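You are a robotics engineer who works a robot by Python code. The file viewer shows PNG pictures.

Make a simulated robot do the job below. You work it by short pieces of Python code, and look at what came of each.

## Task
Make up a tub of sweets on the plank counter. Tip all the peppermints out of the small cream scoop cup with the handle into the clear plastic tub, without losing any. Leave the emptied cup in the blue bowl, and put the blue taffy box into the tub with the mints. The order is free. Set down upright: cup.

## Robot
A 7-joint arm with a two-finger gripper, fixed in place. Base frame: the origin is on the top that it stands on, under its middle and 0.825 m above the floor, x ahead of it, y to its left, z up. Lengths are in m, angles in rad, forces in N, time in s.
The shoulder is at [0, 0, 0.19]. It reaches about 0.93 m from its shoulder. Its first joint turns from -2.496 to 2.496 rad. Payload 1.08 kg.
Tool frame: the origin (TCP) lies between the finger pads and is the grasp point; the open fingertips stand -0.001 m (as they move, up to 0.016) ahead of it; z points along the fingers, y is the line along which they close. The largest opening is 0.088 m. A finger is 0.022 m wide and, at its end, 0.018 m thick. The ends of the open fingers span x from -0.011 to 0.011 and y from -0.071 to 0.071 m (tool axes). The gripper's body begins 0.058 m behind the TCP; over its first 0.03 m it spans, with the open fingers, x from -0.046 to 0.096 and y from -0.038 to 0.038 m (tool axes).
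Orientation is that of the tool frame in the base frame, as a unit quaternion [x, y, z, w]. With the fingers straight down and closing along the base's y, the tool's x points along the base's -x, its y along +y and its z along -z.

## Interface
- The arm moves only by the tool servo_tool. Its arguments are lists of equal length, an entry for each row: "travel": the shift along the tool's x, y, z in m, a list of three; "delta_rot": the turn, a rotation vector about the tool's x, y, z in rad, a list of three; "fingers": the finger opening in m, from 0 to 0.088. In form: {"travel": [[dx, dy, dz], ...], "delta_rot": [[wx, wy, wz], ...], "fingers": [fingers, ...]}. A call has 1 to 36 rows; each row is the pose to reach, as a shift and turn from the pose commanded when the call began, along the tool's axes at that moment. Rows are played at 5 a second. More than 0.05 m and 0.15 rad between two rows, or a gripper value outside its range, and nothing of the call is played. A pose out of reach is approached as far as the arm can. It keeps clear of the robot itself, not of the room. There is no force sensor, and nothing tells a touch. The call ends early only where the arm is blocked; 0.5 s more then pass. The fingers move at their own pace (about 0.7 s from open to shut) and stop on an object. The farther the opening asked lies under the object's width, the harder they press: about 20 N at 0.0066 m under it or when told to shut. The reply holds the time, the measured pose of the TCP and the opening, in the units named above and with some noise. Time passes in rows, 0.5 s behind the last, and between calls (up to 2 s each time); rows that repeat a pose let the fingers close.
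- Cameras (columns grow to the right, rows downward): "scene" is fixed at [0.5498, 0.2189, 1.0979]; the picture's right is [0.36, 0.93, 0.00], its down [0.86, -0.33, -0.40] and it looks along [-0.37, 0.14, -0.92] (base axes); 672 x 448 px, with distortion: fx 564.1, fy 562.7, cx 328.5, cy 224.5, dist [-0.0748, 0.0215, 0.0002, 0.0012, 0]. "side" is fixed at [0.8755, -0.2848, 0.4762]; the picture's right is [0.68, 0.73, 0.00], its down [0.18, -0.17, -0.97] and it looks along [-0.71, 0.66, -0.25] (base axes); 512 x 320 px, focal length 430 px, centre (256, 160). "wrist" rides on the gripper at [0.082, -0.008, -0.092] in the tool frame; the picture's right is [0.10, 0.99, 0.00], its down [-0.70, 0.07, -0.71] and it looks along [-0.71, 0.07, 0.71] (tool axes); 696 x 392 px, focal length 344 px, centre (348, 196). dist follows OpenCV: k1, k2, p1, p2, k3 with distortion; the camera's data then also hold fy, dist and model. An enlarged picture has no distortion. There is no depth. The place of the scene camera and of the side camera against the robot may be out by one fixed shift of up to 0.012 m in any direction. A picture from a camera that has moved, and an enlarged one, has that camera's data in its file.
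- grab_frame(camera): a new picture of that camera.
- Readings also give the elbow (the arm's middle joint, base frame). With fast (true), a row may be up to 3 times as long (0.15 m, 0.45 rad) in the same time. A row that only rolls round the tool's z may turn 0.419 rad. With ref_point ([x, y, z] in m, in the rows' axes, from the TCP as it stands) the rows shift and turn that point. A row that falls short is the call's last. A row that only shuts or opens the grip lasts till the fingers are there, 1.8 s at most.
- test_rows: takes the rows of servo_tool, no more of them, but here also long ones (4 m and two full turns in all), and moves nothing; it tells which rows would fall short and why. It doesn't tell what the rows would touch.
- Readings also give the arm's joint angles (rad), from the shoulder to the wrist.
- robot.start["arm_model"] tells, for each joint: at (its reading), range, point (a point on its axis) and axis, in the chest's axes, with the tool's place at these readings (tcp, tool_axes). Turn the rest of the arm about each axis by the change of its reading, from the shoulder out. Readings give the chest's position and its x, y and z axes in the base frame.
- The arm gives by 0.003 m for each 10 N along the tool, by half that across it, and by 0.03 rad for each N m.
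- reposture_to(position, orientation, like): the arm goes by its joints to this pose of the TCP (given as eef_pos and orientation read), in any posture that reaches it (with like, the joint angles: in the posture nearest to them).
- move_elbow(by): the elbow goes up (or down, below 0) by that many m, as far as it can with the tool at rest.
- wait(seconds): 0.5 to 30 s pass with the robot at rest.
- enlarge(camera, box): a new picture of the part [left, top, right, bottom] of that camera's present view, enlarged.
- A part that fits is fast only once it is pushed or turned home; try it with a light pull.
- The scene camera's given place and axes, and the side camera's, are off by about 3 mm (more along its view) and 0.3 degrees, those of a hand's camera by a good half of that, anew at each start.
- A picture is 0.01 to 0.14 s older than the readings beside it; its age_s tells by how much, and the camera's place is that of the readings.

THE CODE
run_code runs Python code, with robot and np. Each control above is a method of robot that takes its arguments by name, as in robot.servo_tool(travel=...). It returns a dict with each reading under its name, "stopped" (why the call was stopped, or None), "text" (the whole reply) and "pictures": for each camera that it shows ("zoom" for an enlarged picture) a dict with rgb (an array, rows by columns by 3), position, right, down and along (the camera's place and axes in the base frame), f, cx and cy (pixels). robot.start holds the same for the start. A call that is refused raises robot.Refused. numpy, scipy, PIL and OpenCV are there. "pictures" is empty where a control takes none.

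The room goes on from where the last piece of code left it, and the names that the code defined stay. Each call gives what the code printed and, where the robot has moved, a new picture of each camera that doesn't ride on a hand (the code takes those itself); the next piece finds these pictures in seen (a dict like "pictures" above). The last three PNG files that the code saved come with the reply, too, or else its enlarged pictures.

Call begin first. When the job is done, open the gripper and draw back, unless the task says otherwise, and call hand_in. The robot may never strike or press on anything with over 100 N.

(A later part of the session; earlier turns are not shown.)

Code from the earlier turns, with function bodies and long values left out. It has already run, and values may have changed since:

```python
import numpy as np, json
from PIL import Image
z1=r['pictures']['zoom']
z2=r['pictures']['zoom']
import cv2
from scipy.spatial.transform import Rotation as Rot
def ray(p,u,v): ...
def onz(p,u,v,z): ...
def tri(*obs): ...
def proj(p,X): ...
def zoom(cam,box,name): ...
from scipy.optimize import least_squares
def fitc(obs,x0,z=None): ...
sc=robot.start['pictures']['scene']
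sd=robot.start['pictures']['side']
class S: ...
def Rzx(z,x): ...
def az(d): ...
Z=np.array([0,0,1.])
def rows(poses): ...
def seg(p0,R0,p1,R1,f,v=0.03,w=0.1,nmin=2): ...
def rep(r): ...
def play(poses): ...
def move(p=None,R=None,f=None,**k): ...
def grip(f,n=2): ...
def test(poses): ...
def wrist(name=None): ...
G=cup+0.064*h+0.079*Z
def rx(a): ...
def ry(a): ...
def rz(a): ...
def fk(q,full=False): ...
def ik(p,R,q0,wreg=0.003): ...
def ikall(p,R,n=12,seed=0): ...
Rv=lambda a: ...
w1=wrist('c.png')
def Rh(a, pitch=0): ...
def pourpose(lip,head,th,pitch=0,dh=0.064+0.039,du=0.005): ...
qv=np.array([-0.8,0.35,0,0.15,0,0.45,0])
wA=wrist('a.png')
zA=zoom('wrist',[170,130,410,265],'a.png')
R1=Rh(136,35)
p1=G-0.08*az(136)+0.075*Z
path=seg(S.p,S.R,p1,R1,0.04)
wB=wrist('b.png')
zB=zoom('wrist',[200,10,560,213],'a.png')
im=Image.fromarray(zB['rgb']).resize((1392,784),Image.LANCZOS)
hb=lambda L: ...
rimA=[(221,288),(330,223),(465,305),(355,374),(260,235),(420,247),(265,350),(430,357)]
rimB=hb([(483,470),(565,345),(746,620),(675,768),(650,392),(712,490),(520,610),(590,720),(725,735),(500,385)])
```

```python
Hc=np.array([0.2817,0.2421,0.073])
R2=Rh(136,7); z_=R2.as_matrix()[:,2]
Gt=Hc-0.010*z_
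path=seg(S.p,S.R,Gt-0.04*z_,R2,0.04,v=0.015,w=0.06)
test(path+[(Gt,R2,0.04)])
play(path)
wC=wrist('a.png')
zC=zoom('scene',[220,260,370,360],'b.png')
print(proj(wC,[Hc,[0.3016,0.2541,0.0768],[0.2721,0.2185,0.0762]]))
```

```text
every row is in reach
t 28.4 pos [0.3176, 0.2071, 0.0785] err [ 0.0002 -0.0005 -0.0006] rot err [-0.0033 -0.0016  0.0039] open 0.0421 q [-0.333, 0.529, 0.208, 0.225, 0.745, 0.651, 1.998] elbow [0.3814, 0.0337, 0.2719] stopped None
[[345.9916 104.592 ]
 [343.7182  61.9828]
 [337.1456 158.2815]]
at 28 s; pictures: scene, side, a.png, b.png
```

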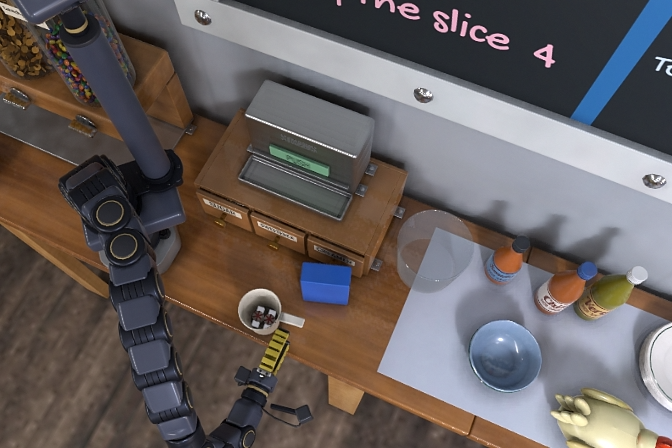

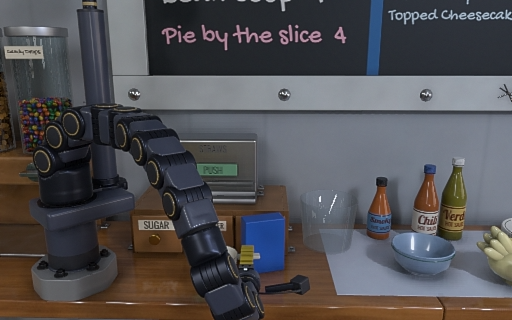

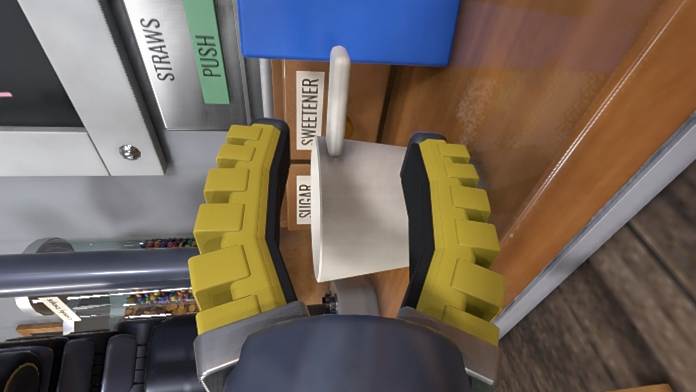

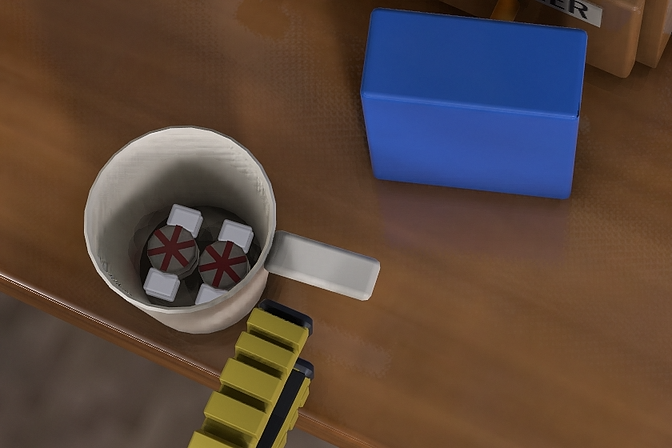

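```python
zD=zoom('wrist',[230,30,480,171],'a.png')
Image.fromarray(zD['rgb']).resize((1392,784),Image.LANCZOS).save('a.png')
# where the shut tips should be seen in the hand camera
Rw=Rv(225)
print(proj(w1,[np.array([0.4498,0.2202,0.219])+Rw.apply(v) for v in [[0.011,0,0.012],[0,0,0.012],[-0.011,0,0.012],[0.011,0,0.0145]]]))
Image.fromarray(w1['rgb'][100:200,290:410]).resize((960,800),Image.LANCZOS).save('b.png')
```

```text
[[346.03   131.2188]
 [343.2103 155.0778]
 [340.6999 176.3194]
 [346.0487 127.3487]]
at 28 s; pictures: a.png, b.png
```

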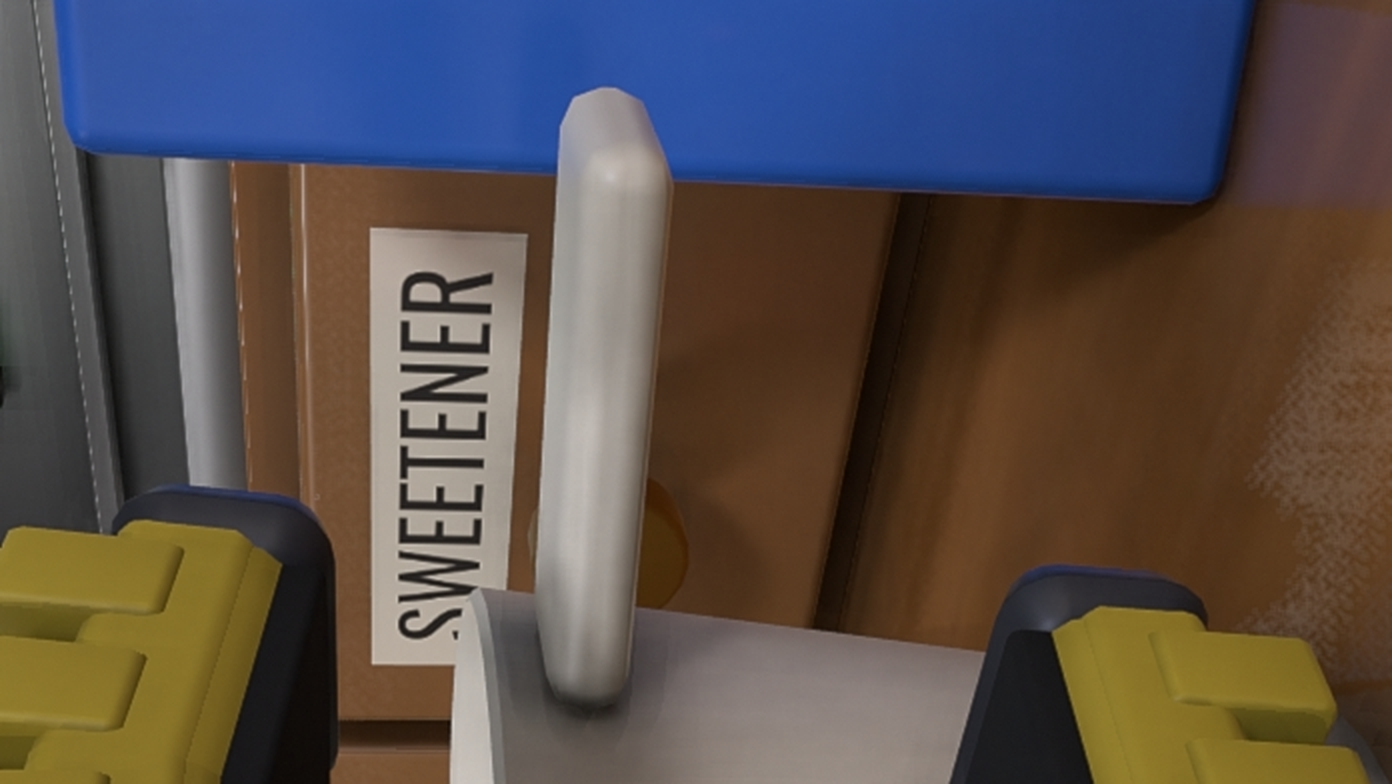

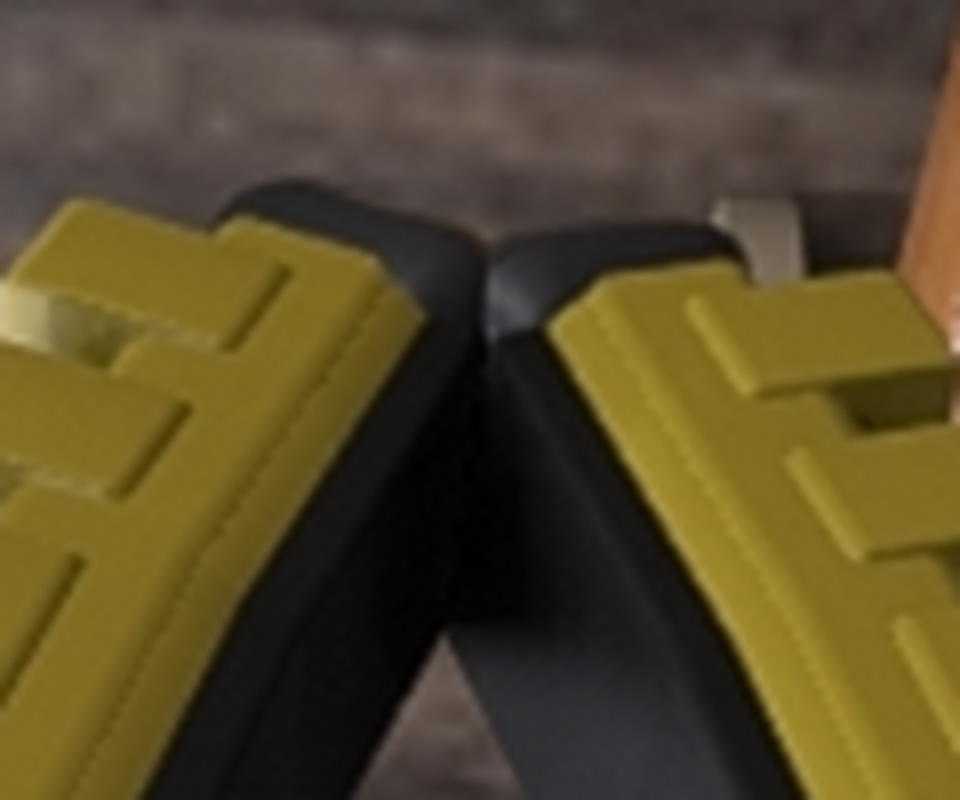

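```python
def cw(p):
    q=dict(p);q['position']=np.array(p['position'])-0.0018*np.array(p['right'])-0.0008*np.array(p['down']);return q
A_,B_,D_=cw(zA),cw(zB),cw(zD)
tn=tri((A_,343,92),(B_,700/2,82/2),(D_,612/2,172/2));tf=tri((A_,287,92),(B_,636/2,60/2),(D_,578/2,106/2))
rn=tri((A_,355,208),(B_,672/2,372/2),(D_,568/2,690/2));rf=tri((A_,306,208),(B_,613/2,335/2))
print(tn,tf,rn,rf,sep='\n')
def fitc(obs,x0,z=None):
    def res(x):
        zz=x[3] if z is None else z
        out=[]
        th=np.linspace(0,2*np.pi,361)
        for p,pts in obs:
            C=proj(p,np.stack([x[0]+x[2]*np.cos(th),x[1]+x[2]*np.sin(th),0*th+zz],1))
            for q in pts:
                q=np.array(q);i=np.argmin(np.linalg.norm(C[:-1]-q,axis=1));t=C[i+1]-C[i-1 if i else -2];t/=np.linalg.norm(t)
                d=q-C[i];out.append((t[0]*d[1]-t[1]*d[0])/p['f']*1000)
        return out
    s=least_squares(res,x0,diff_step=1e-4,x_scale=0.01); return s.x,np.round(np.abs(s.fun).mean(),2)
print('rim',fitc([(A_,rimA),(B_,rimB)],[.245,.19,.039,.085]))
print('bot',fitc([(A_,[(365,72),(410,84),(440,110),(335,77)]),(B_,hb([(930,308),(990,350),(1030,420),(1037,470)]))],[.245,.19,.03,0],z=0))
# underside of near edge
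o,d=ray(D_,668/2,200/2);X=tn[0];print('under',o+d*((X-o)@d))
o,d=ray(D_,630/2,680/2);X=rn[0];print('under',o+d*((X-o)@d))
```

```text
(array([0.3016, 0.2557, 0.0791]), [0.0011, 0.0007, 0.0011])
(array([0.2896, 0.2649, 0.0796]), [0.0014, 0.0012, 0.0015])
(array([0.2735, 0.2209, 0.0795]), [0.001, 0.0017, 0.0012])
(array([0.2599, 0.2301, 0.0779]), [0.0004, 0.0004])
rim (array([0.2406, 0.1926, 0.0407, 0.0828]), np.float64(1.67))
bot (array([0.2412, 0.1916, 0.0328, 0.    ]), np.float64(1.49))
under [0.3013 0.2535 0.0761]
under [0.2742 0.222  0.0753]
at 28 s; pictures: none, as the robot has not moved
```

```python
Hc=np.array([0.2814,0.2432,0.0775]);Gt=Hc-0.010*z_
move(Gt,R2,0.04,v=0.008)
grip(0.024,2)
zE=zoom('wrist',[230,60,480,201],'a.png')
zF=zoom('scene',[235,280,325,340],'b.png')
```

```text
t 30.2 pos [0.2868, 0.2354, 0.0783] err [-0.0017 -0.0009 -0.0004] rot err [-0.0025  0.0002  0.002 ] open 0.0421 q [-0.365, 0.508, 0.19, 0.274, 0.768, 0.604, 1.941] elbow [0.3753, 0.0542, 0.2817] stopped None
t 31.0 pos [0.2868, 0.2355, 0.0782] err [-0.0017 -0.0008 -0.0005] rot err [-0.0025  0.0002  0.002 ] open 0.0262 q [-0.365, 0.508, 0.19, 0.274, 0.768, 0.604, 1.941] elbow [0.3753, 0.0542, 0.2817] stopped None
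at 31 s; pictures: scene, side, a.png, b.png
```

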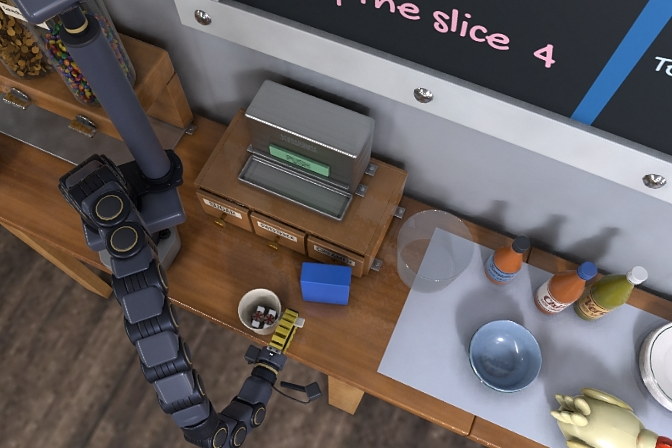

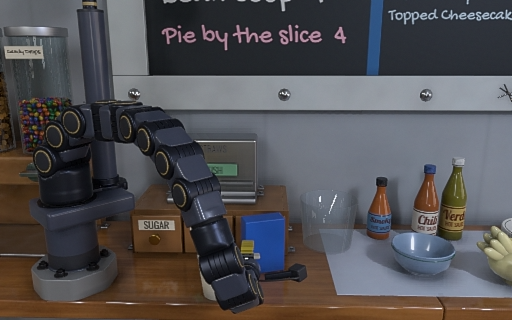

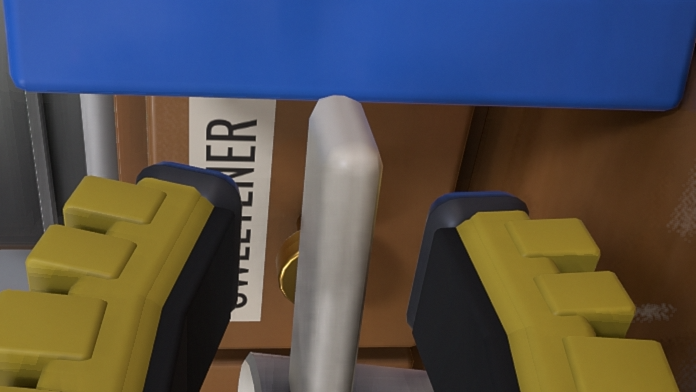

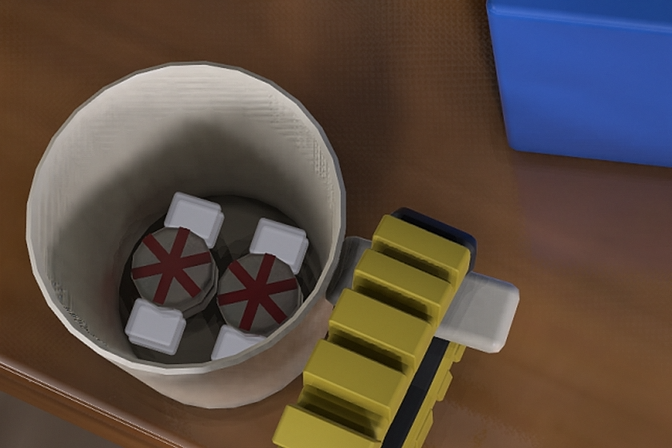

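```python
tipX=onz(zF,436,224,0.096); hn=onz(zF,500,352,0.078); hf=onz(zF,519,285,0.08)
s_=az(141)
print('tip end beyond handle centre',(tipX-(hn+hf)/2)@s_,'handle width',(hf-hn)@s_)
print('tip end vs TCP',tipX-np.array(S.r['eef_pos'])-0.013*z_)
```

```text
tip end beyond handle centre 0.012993546368844183 handle width 0.016934344251843536
tip end vs TCP [0.0044 0.0083 0.0194]
at 31 s; pictures: none, as the robot has not moved
```

```python
move(Gt-0.002*z_+0.001*az(50),R2,0.024)
play([(S.p,S.R,f) for f in [0.018,0.012,0.0,0.0,0.0]])
wD=wrist('a.png')
move(S.p+0.02*Z,v=0.006)
wE=wrist('b.png')
zG=zoom('scene',[220,265,340,345],'c.png')
```

```text
t 31.7 pos [0.2885, 0.2343, 0.0785] err [-0.0021 -0.0014 -0.0005] rot err [-0.0025  0.0002  0.002 ] open 0.0262 q [-0.363, 0.508, 0.19, 0.272, 0.766, 0.607, 1.946] elbow [0.3753, 0.0542, 0.2817] stopped None
t 33.2 pos [0.2887, 0.2344, 0.0789] err [-0.0019 -0.0013 -0.0001] rot err [-0.0025  0.0002  0.002 ] open 0.0001 q [-0.363, 0.508, 0.19, 0.272, 0.768, 0.607, 1.948] elbow [0.3776, 0.0549, 0.2829] stopped None
t 34.5 pos [0.2906, 0.236, 0.0989] err [-0.      0.0003 -0.0001] rot err [-0.0025  0.0002  0.002 ] open 0.0001 q [-0.354, 0.487, 0.192, 0.284, 0.752, 0.606, 1.963] elbow [0.375, 0.0534, 0.3031] stopped None
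at 35 s; pictures: scene, side, a.png, b.png, c.png
```

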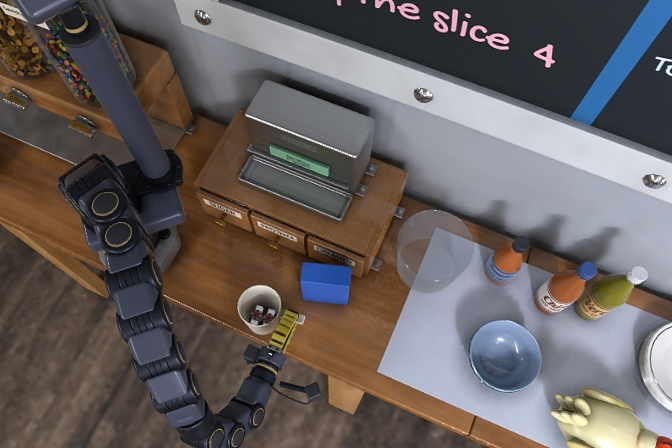

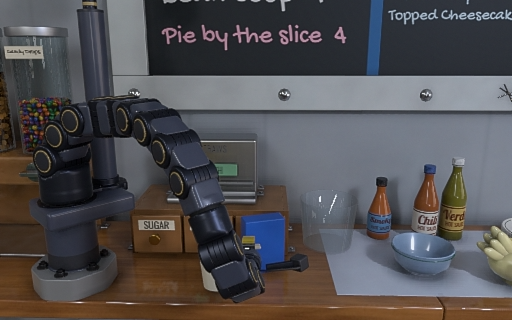

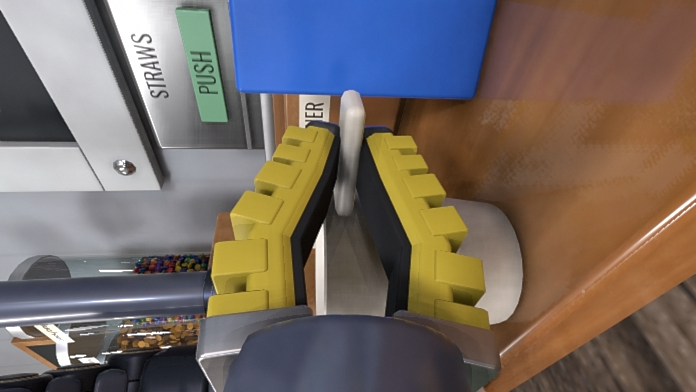

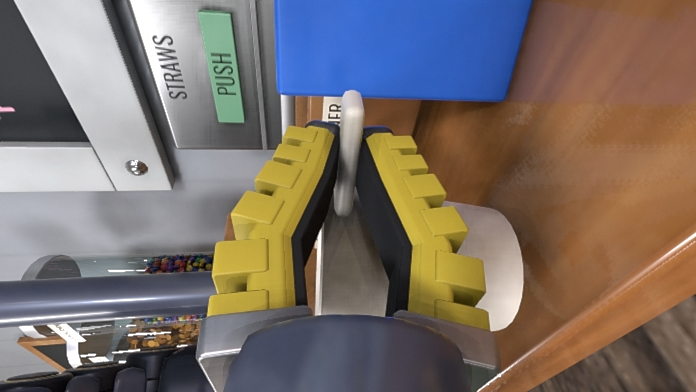

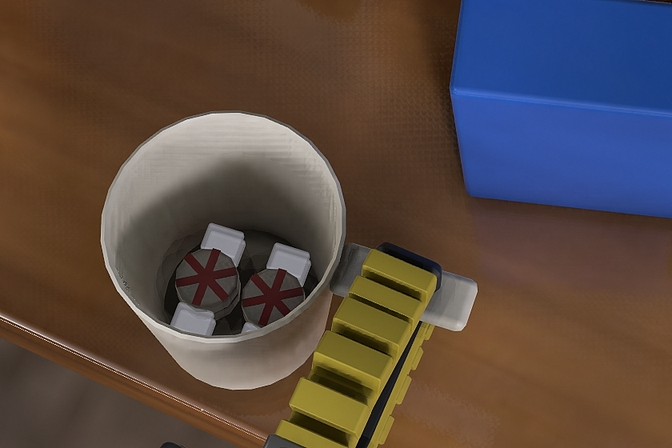

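```python
SH=np.array([-0.010,-0.003,0.0])
def cf(p):
    q=dict(p);q['position']=np.array(p['position'])+SH;return q
scc,sdc=cf(sc),cf(sd)
U=az(45);N=az(-45)
for nm,a,b in [('push',(300,161),(213,170)),('tray FR',(343,220),(256,202)),('disp top FR',(357,160),(258,142)),('drawer top FR',(365,255),(287,211))]:
    X,e=tri((scc,*a),(sdc,*b));print(nm,X,'u,n',X@U,X@N,e)
tub=np.array([0.2615,0.542,0])+SH; bowl=np.array([0.490,0.589,0])+SH; box=np.array([0.2452,0.329,0])+SH
def dbox(P,c,ax,half):
    M=np.stack([az(ax),az(ax+90),Z]);d=np.abs((P-c)@M.T)-half
    return np.linalg.norm(np.maximum(d,0),axis=1)+np.minimum(d.max(1),0)
def dcyl(P,c,r,hh):
    d=np.stack([np.linalg.norm(P[:,:2]-np.array(c)[:2],axis=1)-r,P[:,2]-hh],1);return np.linalg.norm(np.maximum(d,0),axis=1)+np.minimum(d.max(1),0)
def dshell(P,c,r0,r1,hh):
    r=np.linalg.norm(P[:,:2]-c[:2],axis=1);z=np.clip(P[:,2],0,hh);return np.hypot(r-(r0+(r1-r0)*z/hh),P[:,2]-z)
OBS={'wall':lambda P:(0.459-(P[:,1]-P[:,0]))/2**.5,
 'table':lambda P:np.hypot(np.maximum(P[:,2],0),np.maximum(P@N-0.079,0)),
 'drawers':lambda P:dbox(P,0.29*U-0.225*N+0.057*Z,45,np.array([.162,.107,.058])),
 'disp':lambda P:dbox(P,0.28*U-0.275*N+0.13*Z,45,np.array([.102,.052,.13])),
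 'tray':lambda P:dbox(P,0.28*U-0.22*N+0.07*Z,45,np.array([.102,.055,.075])),
 'smoky':lambda P:np.minimum(dcyl(P,[.318,.668],.03,.11),dcyl(P,[.318,.668],.016,.162)),
 'chili':lambda P:dcyl(P,[.41,.736],.032,.2),
 'tub':lambda P:dshell(P,tub,.06,.0705,.12),
 'bowl':lambda P:dshell(P,bowl,.04,.068,.06),
 'box':lambda P:dbox(P,box+.061*Z,63.5,np.array([.045,.018,.062]))}
th_=np.linspace(0,2*np.pi,24,endpoint=False)
cupT=np.array([[-0.063+r*np.cos(t),-0.007+y,0.004+r*np.sin(t)] for y in np.linspace(0,.085,6) for r in [.04-.009*y/.085] for t in th_])
handT=[([0,s*y,z],r) for s in(1,-1) for y,z,r in[(.01,.008,.013),(.019,-.015,.015),(.024,-.035,.015),(.02,-.055,.016)]]+[([0,0,-.075],.03),([-.034,0,-.075],.018),([.082,-.008,-.092],.02),([.05,-.008,-.097],.01)]
def clear(p,R,q,held=None,skip=()):
    pts=fk(q,True)[2][:-1]
    P=np.vstack([pts,p+R.apply([a for a,_ in handT])]);rad=np.r_[[.045]*10,[.036]*3,.028,[r for _,r in handT]]
    nm=['link%d'%i for i in range(len(pts))]+['fing']*8+['body','servo','cam','boom']
    if held is not None:
        P=np.vstack([P,p+R.apply(held)]);rad=np.r_[rad,np.zeros(len(held))];nm+=['held']*len(held)
    out=[]
    for k,f in OBS.items():
        if k in skip: continue
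        d=f(P)-rad;i=np.argmin(d);out.append((round(float(d[i]),3),k,nm[i]))
    return sorted(out)[:3]
LIP=np.array([-0.102,-0.007,0.004])
def pp(th):
    head=np.interp(th,[0,60,115],[97,102,112]);lz=np.interp(th,[0,30,60,84,100,115,140,160],[.24,.215,.178,.142,.128,.116,.11,.115])
    off=np.interp(th,[0,100,140],[.015,.012,.018])
    R_=Rh(head,7)*Rot.from_rotvec([0,0,-np.radians(th)])
    return tub+off*az(head-90)+lz*Z-R_.apply(LIP),R_
q=np.array(S.r['joint angles'])
way=[(np.array([0.305,0.23,0.16]),Rh(126,7)),(np.array([0.335,0.27,0.24]),Rh(110,7)),(np.array([0.37,0.42,0.24]),Rh(100,7))]
for p_,R_ in way+[pp(t) for t in [0,30,60,84,100,115,130,145]]:
    q,e=ik(p_,R_,q);print(p_,np.round(q,2),round(e,4),clear(p_,R_,q,cupT))
wF=wrist('a.png')
```

```text
push [0.0296 0.3508 0.1841] u,n 0.268999174036614 -0.22710909112524866 [0.0031, 0.0031]
tray FR [0.1431 0.3936 0.1181] u,n 0.3794800349130513 -0.17711614435065273 [0.0033, 0.0033]
disp top FR [0.1045 0.4333 0.2565] u,n 0.3802701468838293 -0.23253856330186637 [0.0009, 0.0009]
drawer top FR [0.2259 0.4091 0.1146] u,n 0.44903311483744035 -0.12953211771409703 [0.001, 0.001]
[0.305 0.23  0.16 ] [-0.13  0.41  0.08  0.36  0.91  0.56  1.97] 0.0 [(0.052, 'box', 'held'), (0.078, 'table', 'held'), (0.124, 'drawers', 'held')]
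[0.335 0.27  0.24 ] [-0.12  0.31  0.04  0.43  1.22  0.52  2.03] 0.0 [(0.045, 'box', 'held'), (0.12, 'drawers', 'held'), (0.158, 'table', 'held')]
[0.37 0.42 0.24] [-0.43  0.34  0.02  0.39  1.68  0.44  2.14] 0.0 [(0.05, 'box', 'held'), (0.06, 'tub', 'held'), (0.062, 'drawers', 'held')]
[0.3682 0.5485 0.2335] [-0.67  0.41  0.    0.28  1.88  0.37  2.32] 0.0 [(0.032, 'tub', 'held'), (0.082, 'smoky', 'held'), (0.115, 'wall', 'held')]
[0.3557 0.558  0.2601] [-0.68  0.39 -0.    0.27  1.84  0.37  1.88] 0.0 [(0.026, 'tub', 'held'), (0.073, 'smoky', 'held'), (0.11, 'wall', 'held')]
[0.3189 0.5598 0.2627] [-0.72  0.37 -0.    0.31  1.87  0.37  1.27] 0.0 [(0.03, 'tub', 'held'), (0.065, 'smoky', 'held'), (0.102, 'wall', 'held')]
[0.278  0.5554 0.2424] [-0.75  0.37 -0.    0.34  1.88  0.4   0.75] 0.0 [(0.022, 'tub', 'held'), (0.055, 'smoky', 'held'), (0.09, 'wall', 'held')]
[0.2498 0.5473 0.2294] [-0.77  0.36 -0.    0.37  1.88  0.41  0.39] 0.0 [(0.023, 'tub', 'held'), (0.051, 'smoky', 'held'), (0.083, 'wall', 'held')]
[0.2278 0.5377 0.2112] [-0.78  0.37 -0.    0.38  1.87  0.43  0.05] 0.0 [(0.024, 'tub', 'held'), (0.051, 'smoky', 'held'), (0.077, 'box', 'link12')]
[0.2087 0.5283 0.1949] [-0.79  0.37 -0.    0.41  1.91  0.43 -0.32] 0.0 [(0.031, 'tub', 'held'), (0.053, 'disp', 'cam'), (0.058, 'box', 'link12')]
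[0.193  0.5195 0.1755] [-0.8   0.38 -0.    0.43  1.94  0.44 -0.67] 0.0 [(0.027, 'tub', 'fing'), (0.029, 'disp', 'cam'), (0.037, 'drawers', 'fing')]
at 35 s; pictures: a.png
```

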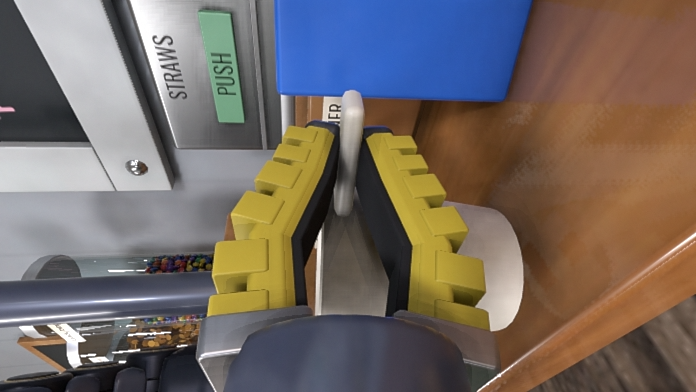

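```python
def chain(ws,f=None,v=0.02,w=0.07):
    out=[];p,R=S.p,S.R
    for p_,R_ in ws:
        out+=seg(p,R,np.array(p_),R_,S.f if f is None else f,v=v,w=w);p,R=np.array(p_),R_
    return out
ws=way+[pp(0)]
test([(a,b,0.0) for a,b in ws+[pp(t) for t in [30,60,84,100,115,130,145]]])
play(chain(ws))
wG=wrist('a.png')
zH=zoom('side',[270,130,430,260],'b.png')
```

```text
every row is in reach
t 41.3 pos [0.366, 0.5489, 0.2339] err [-0.0022  0.0004  0.0004] rot err [-0.0038 -0.0026  0.0013] open 0.0001 q [-1.019, 0.412, 0.284, 0.257, 1.593, 0.368, 2.382] elbow [0.2897, 0.235, 0.3809] stopped None
at 41 s; pictures: scene, side, a.png, b.png
```

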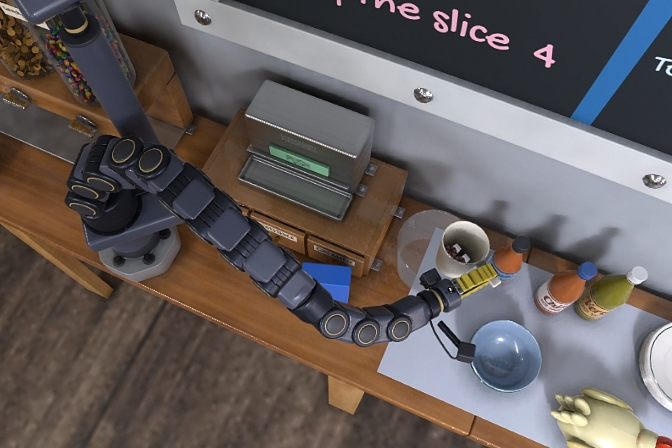

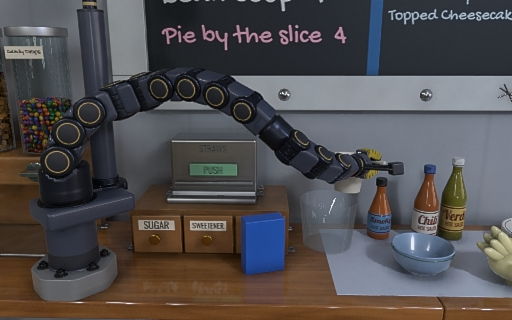

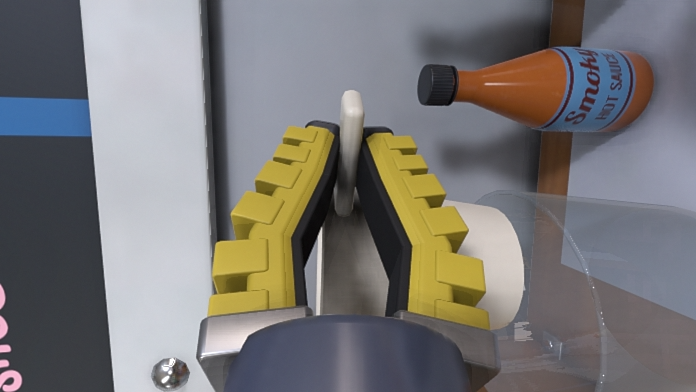

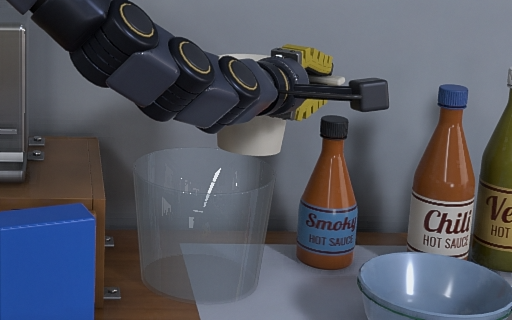

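```python
def overlay(p,name,sets):
    im=p['rgb'].copy()
    for P,col in sets:
        for u in proj(p,P): cv2.circle(im,(int(round(u[0])),int(round(u[1]))),1,col,-1)
    Image.fromarray(im).save(name)
def circ(c,r,z): return np.stack([c[0]+r*np.cos(th_),c[1]+r*np.sin(th_),0*th_+z],1)
def meas(): return np.array(S.r['eef_pos']),Rot.from_quat(S.r['orientation'])
def show(bs=[370,180,540,293],bd=[270,130,430,260]):
    p_,R_=meas();C=p_+R_.apply(np.vstack([cupT[:24],cupT[-24:]]))
    sets=[(C,(255,0,0)),(circ(tub,.0703,.1195),(0,255,0))]
    overlay(cf(zoom('scene',bs,'a.png')),'a.png',sets);overlay(cf(zoom('side',bd,'b.png')),'b.png',sets)
    overlay(cw(wrist()),'c.png',sets)
def tilt(a,b,step): 
    return play([(*pp(t),0.0) for t in np.linspace(a,b,int(np.ceil(abs(b-a)/step))+1)[1:]])
tilt(0,60,4)
print(clear(*meas(),np.array(S.r['joint angles']),cupT))
show()
```

```text
t 44.8 pos [0.3198, 0.5604, 0.2614] err [ 0.0009  0.0006 -0.0013] rot err [ 0.0015 -0.0051 -0.0053] open 0.0001 q [-1.204, 0.375, 0.396, 0.26, 1.41, 0.365, 1.386] elbow [0.2649, 0.2392, 0.4014] stopped None
[(0.029, 'tub', 'held'), (0.064, 'smoky', 'held'), (0.102, 'wall', 'held')]
at 45 s; pictures: scene, side, a.png, b.png, c.png
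```

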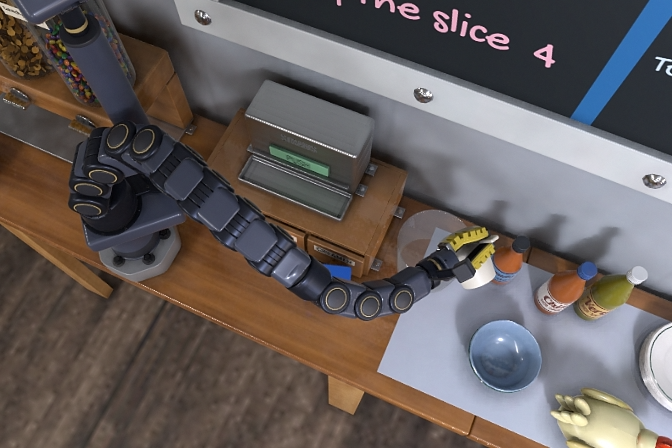

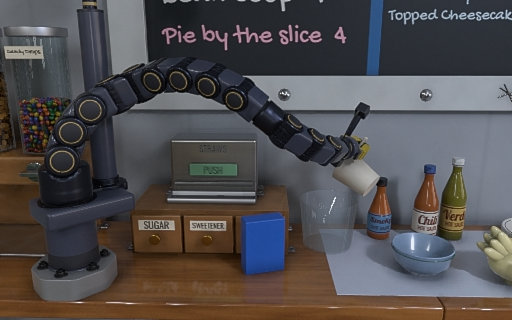

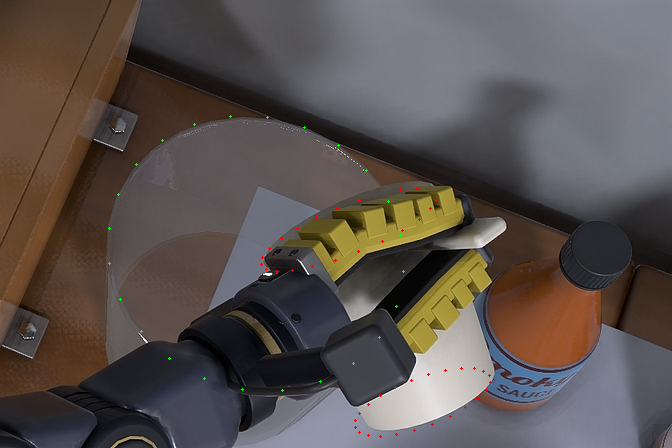

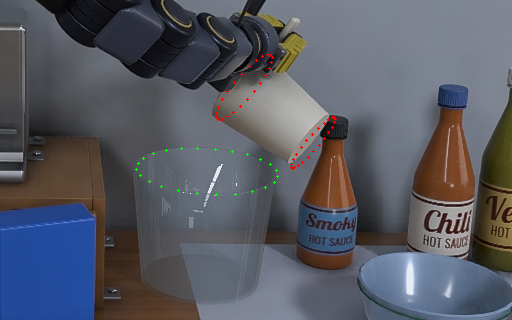

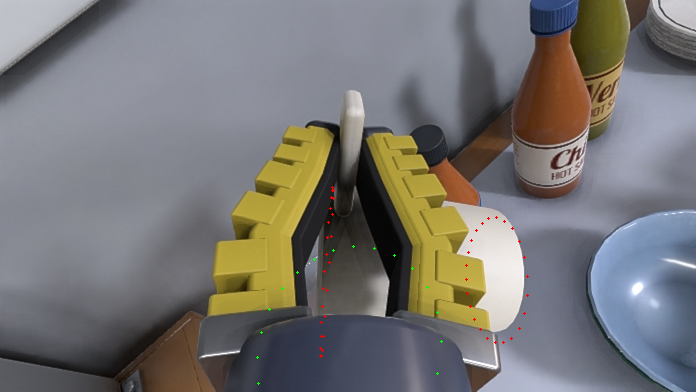

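```python
tilt(60,90,3)
tilt(90,105,1.5)
print(clear(*meas(),np.array(S.r['joint angles']),cupT))
show()
```

```text
t 47.2 pos [0.2669, 0.5527, 0.24] err [-0.0005 -0.0002  0.0015] rot err [ 0.0004  0.0023 -0.0051] open 0.0001 q [-1.339, 0.363, 0.499, 0.283, 1.285, 0.374, 0.773] elbow [0.2493, 0.2315, 0.3861] stopped None
t 49.6 pos [0.2407, 0.5443, 0.2235] err [-0.0015 -0.0001 -0.0006] rot err [-0.0011  0.0036 -0.0007] open 0.0001 q [-1.299, 0.361, 0.48, 0.314, 1.295, 0.375, 0.408] elbow [0.2524, 0.2312, 0.3839] stopped None
[(0.023, 'tub', 'held'), (0.05, 'smoky', 'held'), (0.08, 'wall', 'held')]
at 50 s; pictures: scene, side, a.png, b.png, c.png
```

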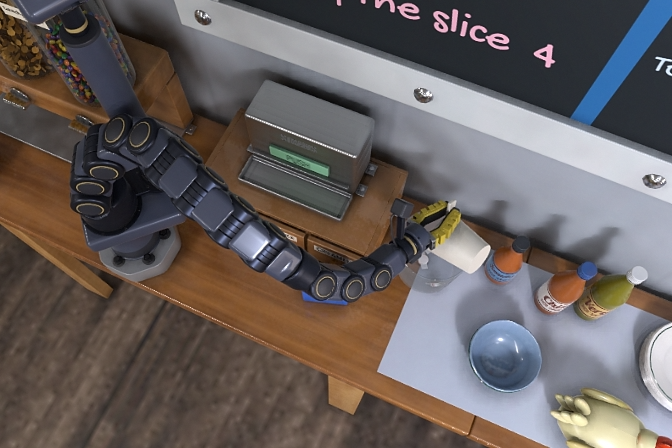

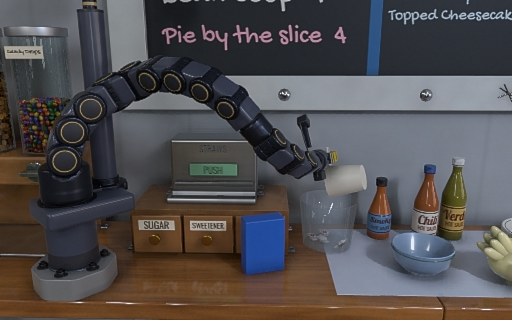

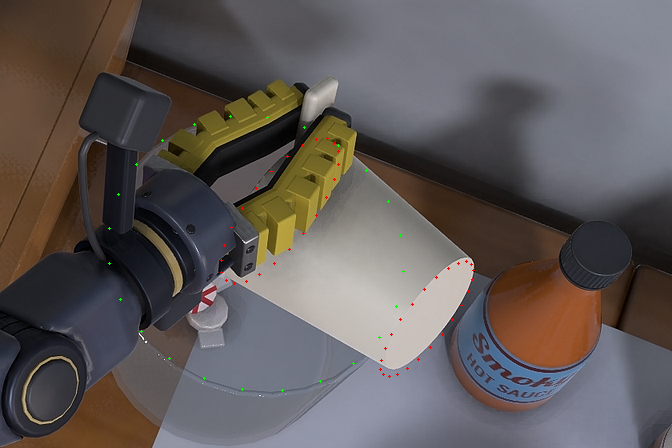

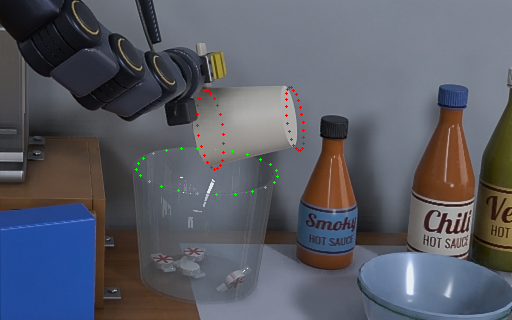

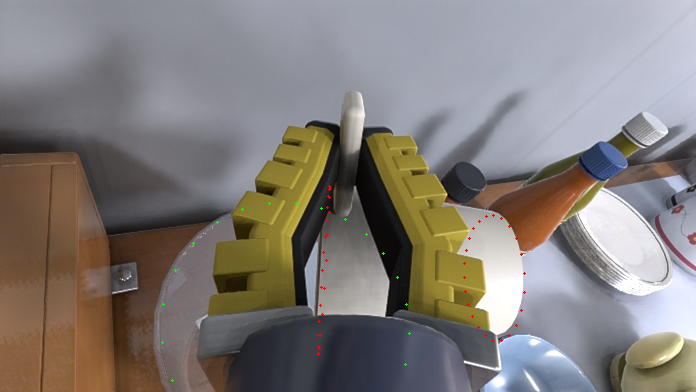

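```python
tilt(105,132,3)
print(clear(*meas(),np.array(S.r['joint angles']),cupT))
robot.wait(seconds=1.0)
zoom('side',[290,170,380,260],'a.png')
tilt(132,0,4.5)
zI=zoom('scene',[390,200,510,300],'b.png')
zJ=zoom('side',[295,215,365,260],'c.png')
```

```text
t 52.2 pos [0.2062, 0.5277, 0.1907] err [-0.0002  0.0006 -0.0016] rot err [0.0018 0.0014 0.0013] open 0.0001 q [-1.319, 0.365, 0.524, 0.349, 1.274, 0.374, -0.227] elbow [0.2472, 0.224, 0.366] stopped None
[(0.029, 'tub', 'held'), (0.049, 'disp', 'cam'), (0.053, 'box', 'link12')]
t 59.7 pos [0.3673, 0.5487, 0.2341] err [-0.0009  0.0002  0.0006] rot err [-0.0014  0.0045 -0.0005] open 0.0001 q [-0.894, 0.412, 0.188, 0.269, 1.689, 0.368, 2.356] elbow [0.296, 0.2375, 0.3848] stopped None
at 60 s; pictures: scene, side, a.png, b.png, c.png
```

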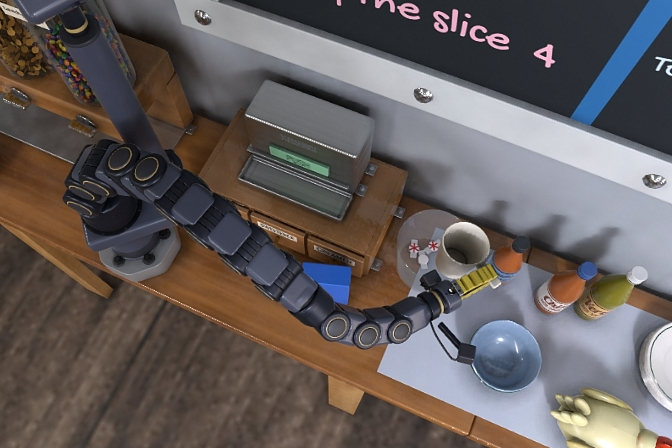

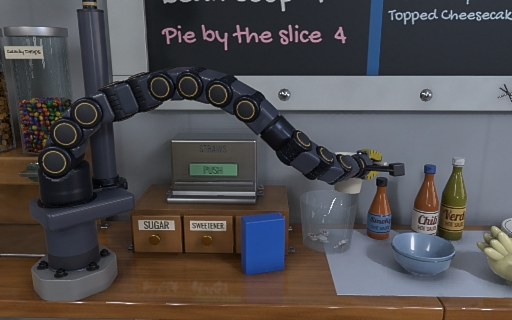

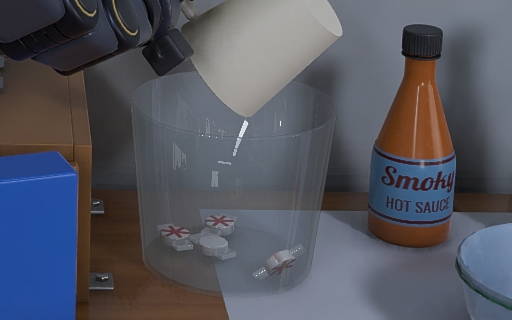

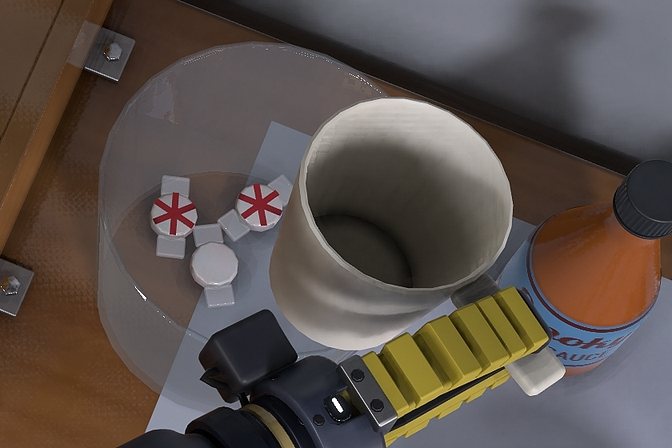

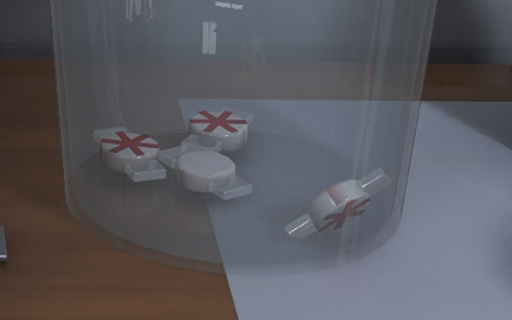

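```python
def Rt(a,phi,cam=+1):  # fingers down, leaning by phi so that they point toward azimuth a; cam=-1: camera on the near (robot) side, +1 on the far side
    z=az(a)*np.sin(np.radians(phi))-Z*np.cos(np.radians(phi));return Rzx(z,cam*az(a))
ba=np.degrees(np.arctan2(bowl[1],bowl[0]));print(ba,np.linalg.norm(bowl))
for phi in [10,14,18,22,26,30]:
    R_=Rt(ba,phi,-1);z_=R_.as_matrix()[:,2];o=[]
    for zz in [0.085,0.12,0.155]:
        q,e=ik(bowl-0.066*az(ba)+zz*Z-0.008*z_,R_,qv);o.append((np.round(q[[1,3,5]],2).tolist(),round(e,4)))
    print(phi,o)
q=np.array(S.r['joint angles'])
for c2,hd in [([0.36,0.38,0],95),([0.37,0.40,0],90),([0.35,0.36,0],100),([0.38,0.42,0],85)]:
    R_=Rh(hd,0);z_=R_.as_matrix()[:,2];g=np.array(c2)+0.077*Z-R_.apply([-0.063,0,0.004])
    o=[ik(g+d,R_,q) for d in [0*Z,-0.05*z_,-0.05*z_+.1*Z]]
    print(c2,hd,'n',np.array(c2)@N,[(np.round(a,2).tolist(),round(e,4)) for a,e in o],clear(g,R_,o[0][0]))
```

```text
50.678661627051284 0.7574932342932179
10 [([0.59, -0.09, 0.49], np.float64(0.0373)), ([0.57, -0.09, 0.51], np.float64(0.0372)), ([0.55, -0.09, 0.53], np.float64(0.0387))]
14 [([0.59, -0.09, 0.47], np.float64(0.0261)), ([0.57, -0.09, 0.49], np.float64(0.0259)), ([0.55, -0.09, 0.51], np.float64(0.0272))]
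18 [([0.6, -0.09, 0.45], np.float64(0.015)), ([0.57, -0.09, 0.47], np.float64(0.0146)), ([0.55, -0.09, 0.49], np.float64(0.0158))]
22 [([0.6, -0.09, 0.43], np.float64(0.0041)), ([0.58, -0.09, 0.46], np.float64(0.0035)), ([0.56, -0.09, 0.48], np.float64(0.0045))]
26 [([0.54, 0.02, 0.33], np.float64(0.0)), ([0.51, 0.03, 0.34], np.float64(0.0)), ([0.49, 0.02, 0.37], np.float64(0.0))]
30 [([0.5, 0.09, 0.25], np.float64(0.0)), ([0.48, 0.1, 0.27], np.float64(0.0)), ([0.46, 0.09, 0.29], np.float64(0.0))]
[0.36, 0.38, 0] 95 n -0.014142135623730944 [([-0.41, 0.55, 0.09, 0.26, 1.71, 0.51, 2.03], np.float64(0.0)), ([-0.3, 0.54, 0.09, 0.27, 1.61, 0.52, 2.0], np.float64(0.0)), ([-0.28, 0.43, 0.09, 0.34, 1.56, 0.51, 2.03], np.float64(0.0))] [(0.038, 'table', 'fing'), (0.118, 'box', 'servo'), (0.124, 'bowl', 'fing')]
[0.37, 0.4, 0] 90 n -0.0212132034355964 [([-0.45, 0.55, 0.09, 0.26, 1.83, 0.49, 2.0], np.float64(0.0)), ([-0.34, 0.54, 0.1, 0.29, 1.72, 0.51, 1.94], np.float64(0.0)), ([-0.32, 0.42, 0.1, 0.36, 1.67, 0.49, 1.97], np.float64(0.0))] [(0.038, 'table', 'fing'), (0.107, 'bowl', 'fing'), (0.115, 'box', 'servo')]
[0.35, 0.36, 0] 100 n -0.007071067811865432 [([-0.37, 0.56, 0.08, 0.24, 1.61, 0.52, 2.07], np.float64(0.0)), ([-0.27, 0.55, 0.09, 0.25, 1.51, 0.54, 2.06], np.float64(0.0)), ([-0.25, 0.44, 0.09, 0.33, 1.46, 0.53, 2.09], np.float64(0.0))] [(0.038, 'table', 'fing'), (0.122, 'box', 'servo'), (0.141, 'bowl', 'fing')]
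[0.38, 0.42, 0] 85 n -0.028284271247461818 [([-0.5, 0.55, 0.09, 0.27, 1.94, 0.47, 1.96], np.float64(0.0)), ([-0.39, 0.53, 0.1, 0.31, 1.84, 0.5, 1.88], np.float64(0.0)), ([-0.37, 0.42, 0.11, 0.38, 1.79, 0.47, 1.91], np.float64(0.0))] [(0.038, 'table', 'fing'), (0.091, 'bowl', 'fing'), (0.114, 'box', 'servo')]
at 60 s; pictures: none, as the robot has not moved
```

```python
q=np.array(S.r['joint angles'])
for c2,hd in [([0.33,0.31,0],100),([0.33,0.31,0],85),([0.34,0.33,0],90),([0.34,0.33,0],75),([0.36,0.36,0],75),([0.36,0.36,0],60)]:
    R_=Rh(hd,0);z_=R_.as_matrix()[:,2];g=np.array(c2)+0.077*Z-R_.apply([-0.063,0,0.004])
    o=[ik(g+d,R_,q) for d in [0*Z,-0.04*z_,-0.04*z_+.1*Z]]
    print(c2,hd,[(np.round(a,2).tolist(),round(e,4)) for a,e in o],clear(g,R_,o[0][0],cupT,skip=['table']))
    ha=hd-90+5;R3=Rt(ha+180,27,-1);g=np.array(c2)+0.064*az(ha)+0.08*Z
    o=[ik(g+d,R3,np.array([-.5,.4,0,.2,0,.5,2.3])) for d in [0*Z,.08*Z]]
    print('     regrip',[(np.round(a,2).tolist(),round(e,4)) for a,e in o])
```

```text
[0.33, 0.31, 0] 100 [([-0.27, 0.53, 0.09, 0.3, 1.5, 0.53, 1.93], np.float64(0.0)), ([-0.18, 0.53, 0.09, 0.3, 1.41, 0.55, 1.93], np.float64(0.0)), ([-0.16, 0.42, 0.09, 0.37, 1.37, 0.53, 1.98], np.float64(0.0))] [(0.034, 'box', 'held'), (0.092, 'drawers', 'held'), (0.135, 'tub', 'held')]
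     regrip [([-1.32, 0.56, 0.51, -0.01, 0.17, 0.65, 3.0], np.float64(0.0713)), ([-1.36, 0.49, 0.52, -0.02, -0.03, 0.68, 3.0], np.float64(0.0759))]
[0.33, 0.31, 0] 85 [([-0.25, 0.5, 0.11, 0.39, 1.69, 0.52, 1.64], np.float64(0.0)), ([-0.14, 0.5, 0.11, 0.4, 1.58, 0.52, 1.62], np.float64(0.0)), ([-0.1, 0.38, 0.11, 0.47, 1.56, 0.49, 1.68], np.float64(0.0))] [(0.034, 'box', 'held'), (0.092, 'drawers', 'held'), (0.135, 'tub', 'held')]
     regrip [([-1.39, 0.54, 0.62, 0.02, 0.23, 0.61, 3.0], np.float64(0.1019)), ([-1.43, 0.49, 0.63, -0.02, 0.03, 0.68, 3.0], np.float64(0.1096))]
[0.34, 0.33, 0] 90 [([-0.3, 0.51, 0.1, 0.34, 1.67, 0.51, 1.79], np.float64(0.0)), ([-0.2, 0.51, 0.1, 0.35, 1.57, 0.52, 1.77], np.float64(0.0)), ([-0.18, 0.4, 0.1, 0.42, 1.54, 0.5, 1.82], np.float64(0.0))] [(0.035, 'box', 'held'), (0.087, 'drawers', 'held'), (0.12, 'tub', 'held')]
     regrip [([-1.33, 0.54, 0.55, 0.01, 0.22, 0.61, 3.0], np.float64(0.1036)), ([-1.38, 0.5, 0.57, -0.02, 0.05, 0.68, 3.0], np.float64(0.1099))]
[0.34, 0.33, 0] 75 [([-0.31, 0.49, 0.12, 0.43, 1.9, 0.52, 1.51], np.float64(0.0)), ([-0.19, 0.49, 0.12, 0.45, 1.78, 0.52, 1.44], np.float64(0.0)), ([-0.14, 0.37, 0.11, 0.52, 1.79, 0.5, 1.49], np.float64(0.0))] [(0.035, 'box', 'held'), (0.087, 'drawers', 'held'), (0.12, 'tub', 'held')]
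     regrip [([-1.33, 0.52, 0.63, 0.06, 0.3, 0.56, 3.0], np.float64(0.1317)), ([-1.36, 0.49, 0.63, -0.01, 0.11, 0.67, 3.0], np.float64(0.1448))]
[0.36, 0.36, 0] 75 [([-0.39, 0.5, 0.12, 0.4, 1.99, 0.51, 1.61], np.float64(0.0)), ([-0.28, 0.49, 0.12, 0.42, 1.88, 0.52, 1.54], np.float64(0.0)), ([-0.24, 0.38, 0.11, 0.49, 1.87, 0.49, 1.58], np.float64(0.0))] [(0.049, 'box', 'held'), (0.091, 'drawers', 'held'), (0.102, 'tub', 'held')]
     regrip [([-1.26, 0.51, 0.58, 0.08, 0.34, 0.53, 3.0], np.float64(0.1476)), ([-1.37, 0.48, 0.63, 0.01, 0.17, 0.63, 3.0], np.float64(0.1615))]
[0.36, 0.36, 0] 60 [([-0.45, 0.48, 0.13, 0.48, 2.27, 0.56, 1.39], np.float64(0.0)), ([-0.32, 0.48, 0.13, 0.51, 2.15, 0.58, 1.27], np.float64(0.0)), ([-0.27, 0.36, 0.1, 0.58, 2.19, 0.55, 1.3], np.float64(0.0))] [(0.049, 'box', 'held'), (0.091, 'drawers', 'held'), (0.102, 'tub', 'held')]
     regrip [([-0.28, 0.35, -0.17, 0.4, 1.27, 0.24, 3.0], np.float64(0.1344)), ([-0.21, 0.28, -0.24, 0.42, 1.34, 0.29, 3.0], np.float64(0.1498))]
at 60 s; pictures: none, as the robot has not moved
```

```python
for c2,hd in [([0.33,0.31,0],85),([0.34,0.33,0],90),([0.34,0.33,0],75),([0.35,0.35,0],70),([0.36,0.36,0],60)]:
    ha=hd-90+5;R3=Rt(ha+180,27,-1);g=np.array(c2)+0.064*az(ha)+0.08*Z
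    o=[ik(g+d,R3,np.array([-.5,.4,0,.2,0,.5,-2.3])) for d in [0*Z,.08*Z]]
    print(c2,hd,'regrip',[(np.round(a,2).tolist(),round(e,4)) for a,e in o],clear(g,R3,o[0][0]))
```

```text
[0.33, 0.31, 0] 85 regrip [([-0.54, 0.5, -0.01, 0.07, 0.24, 0.59, -2.6], np.float64(0.0)), ([-0.54, 0.45, -0.0, 0.07, 0.25, 0.64, -2.56], np.float64(0.0))] [(0.06, 'table', 'fing'), (0.112, 'box', 'fing'), (0.162, 'drawers', 'fing')]
[0.34, 0.33, 0] 90 regrip [([-0.59, 0.58, 0.0, -0.06, 0.25, 0.68, -2.58], np.float64(0.0047)), ([-0.56, 0.49, -0.01, 0.0, 0.25, 0.68, -2.57], np.float64(0.0106))] [(0.06, 'table', 'fing'), (0.116, 'box', 'fing'), (0.158, 'bowl', 'fing')]
[0.34, 0.33, 0] 75 regrip [([-0.52, 0.51, 0.0, 0.06, 0.3, 0.58, -2.45], np.float64(0.0)), ([-0.53, 0.46, 0.0, 0.06, 0.31, 0.63, -2.41], np.float64(0.0))] [(0.06, 'table', 'fing'), (0.12, 'box', 'fing'), (0.168, 'drawers', 'fing')]
[0.35, 0.35, 0] 70 regrip [([-0.53, 0.53, 0.0, 0.02, 0.33, 0.6, -2.34], np.float64(0.0)), ([-0.53, 0.48, 0.01, 0.02, 0.35, 0.65, -2.29], np.float64(0.0))] [(0.06, 'table', 'fing'), (0.125, 'box', 'fing'), (0.163, 'bowl', 'fing')]
[0.36, 0.36, 0] 60 regrip [([-0.51, 0.51, 0.01, 0.06, 0.37, 0.55, -2.24], np.float64(0.0)), ([-0.51, 0.46, 0.01, 0.06, 0.38, 0.6, -2.18], np.float64(0.0))] [(0.06, 'table', 'fing'), (0.13, 'box', 'fing'), (0.164, 'bowl', 'fing')]
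at 60 s; pictures: none, as the robot has not moved
```

```python
c2=np.array([0.347,0.335,0]);R4=Rh(72,3);g4=c2+0.0775*Z-R4.apply([-0.063,0,0.004])
ws=[(np.array([0.41,0.42,0.23]),Rh(85,5)),(g4+0.09*Z,R4),(g4+0.015*Z,R4)]
q=np.array(S.r['joint angles'])
for p_,R_ in ws:
    q,e=ik(p_,R_,q);print(p_,np.round(q,2),round(e,4),clear(p_,R_,q,cupT))
test([(a,b,0.0) for a,b in ws+[(g4,R4),(g4-0.04*az(72),R4)]])
play(chain(ws))
show(bs=[280,285,400,365],bd=[220,200,370,310])
```

```text
[0.41 0.42 0.23] [-0.51  0.35  0.1   0.41  1.89  0.41  1.96] 0.0 [(0.058, 'tub', 'held'), (0.075, 'box', 'held'), (0.09, 'drawers', 'held')]
[0.4057 0.3117 0.1677] [-0.25  0.37  0.05  0.51  2.04  0.49  1.54] 0.0 [(0.045, 'box', 'held'), (0.088, 'table', 'held'), (0.096, 'drawers', 'held')]
[0.4057 0.3117 0.0927] [-0.23  0.46  0.02  0.46  2.09  0.52  1.5 ] 0.0 [(0.013, 'table', 'held'), (0.039, 'box', 'held'), (0.09, 'drawers', 'held')]
every row is in reach
t 65.1 pos [0.4054, 0.312, 0.0926] err [-0.0003  0.0003 -0.0001] rot err [ 0.0034 -0.0017 -0.0026] open 0.0001 q [-0.686, 0.457, 0.506, 0.421, 1.571, 0.45, 1.566] elbow [0.3181, 0.0488, 0.2815] stopped None
at 65 s; pictures: scene, side, a.png, b.png, c.png
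```

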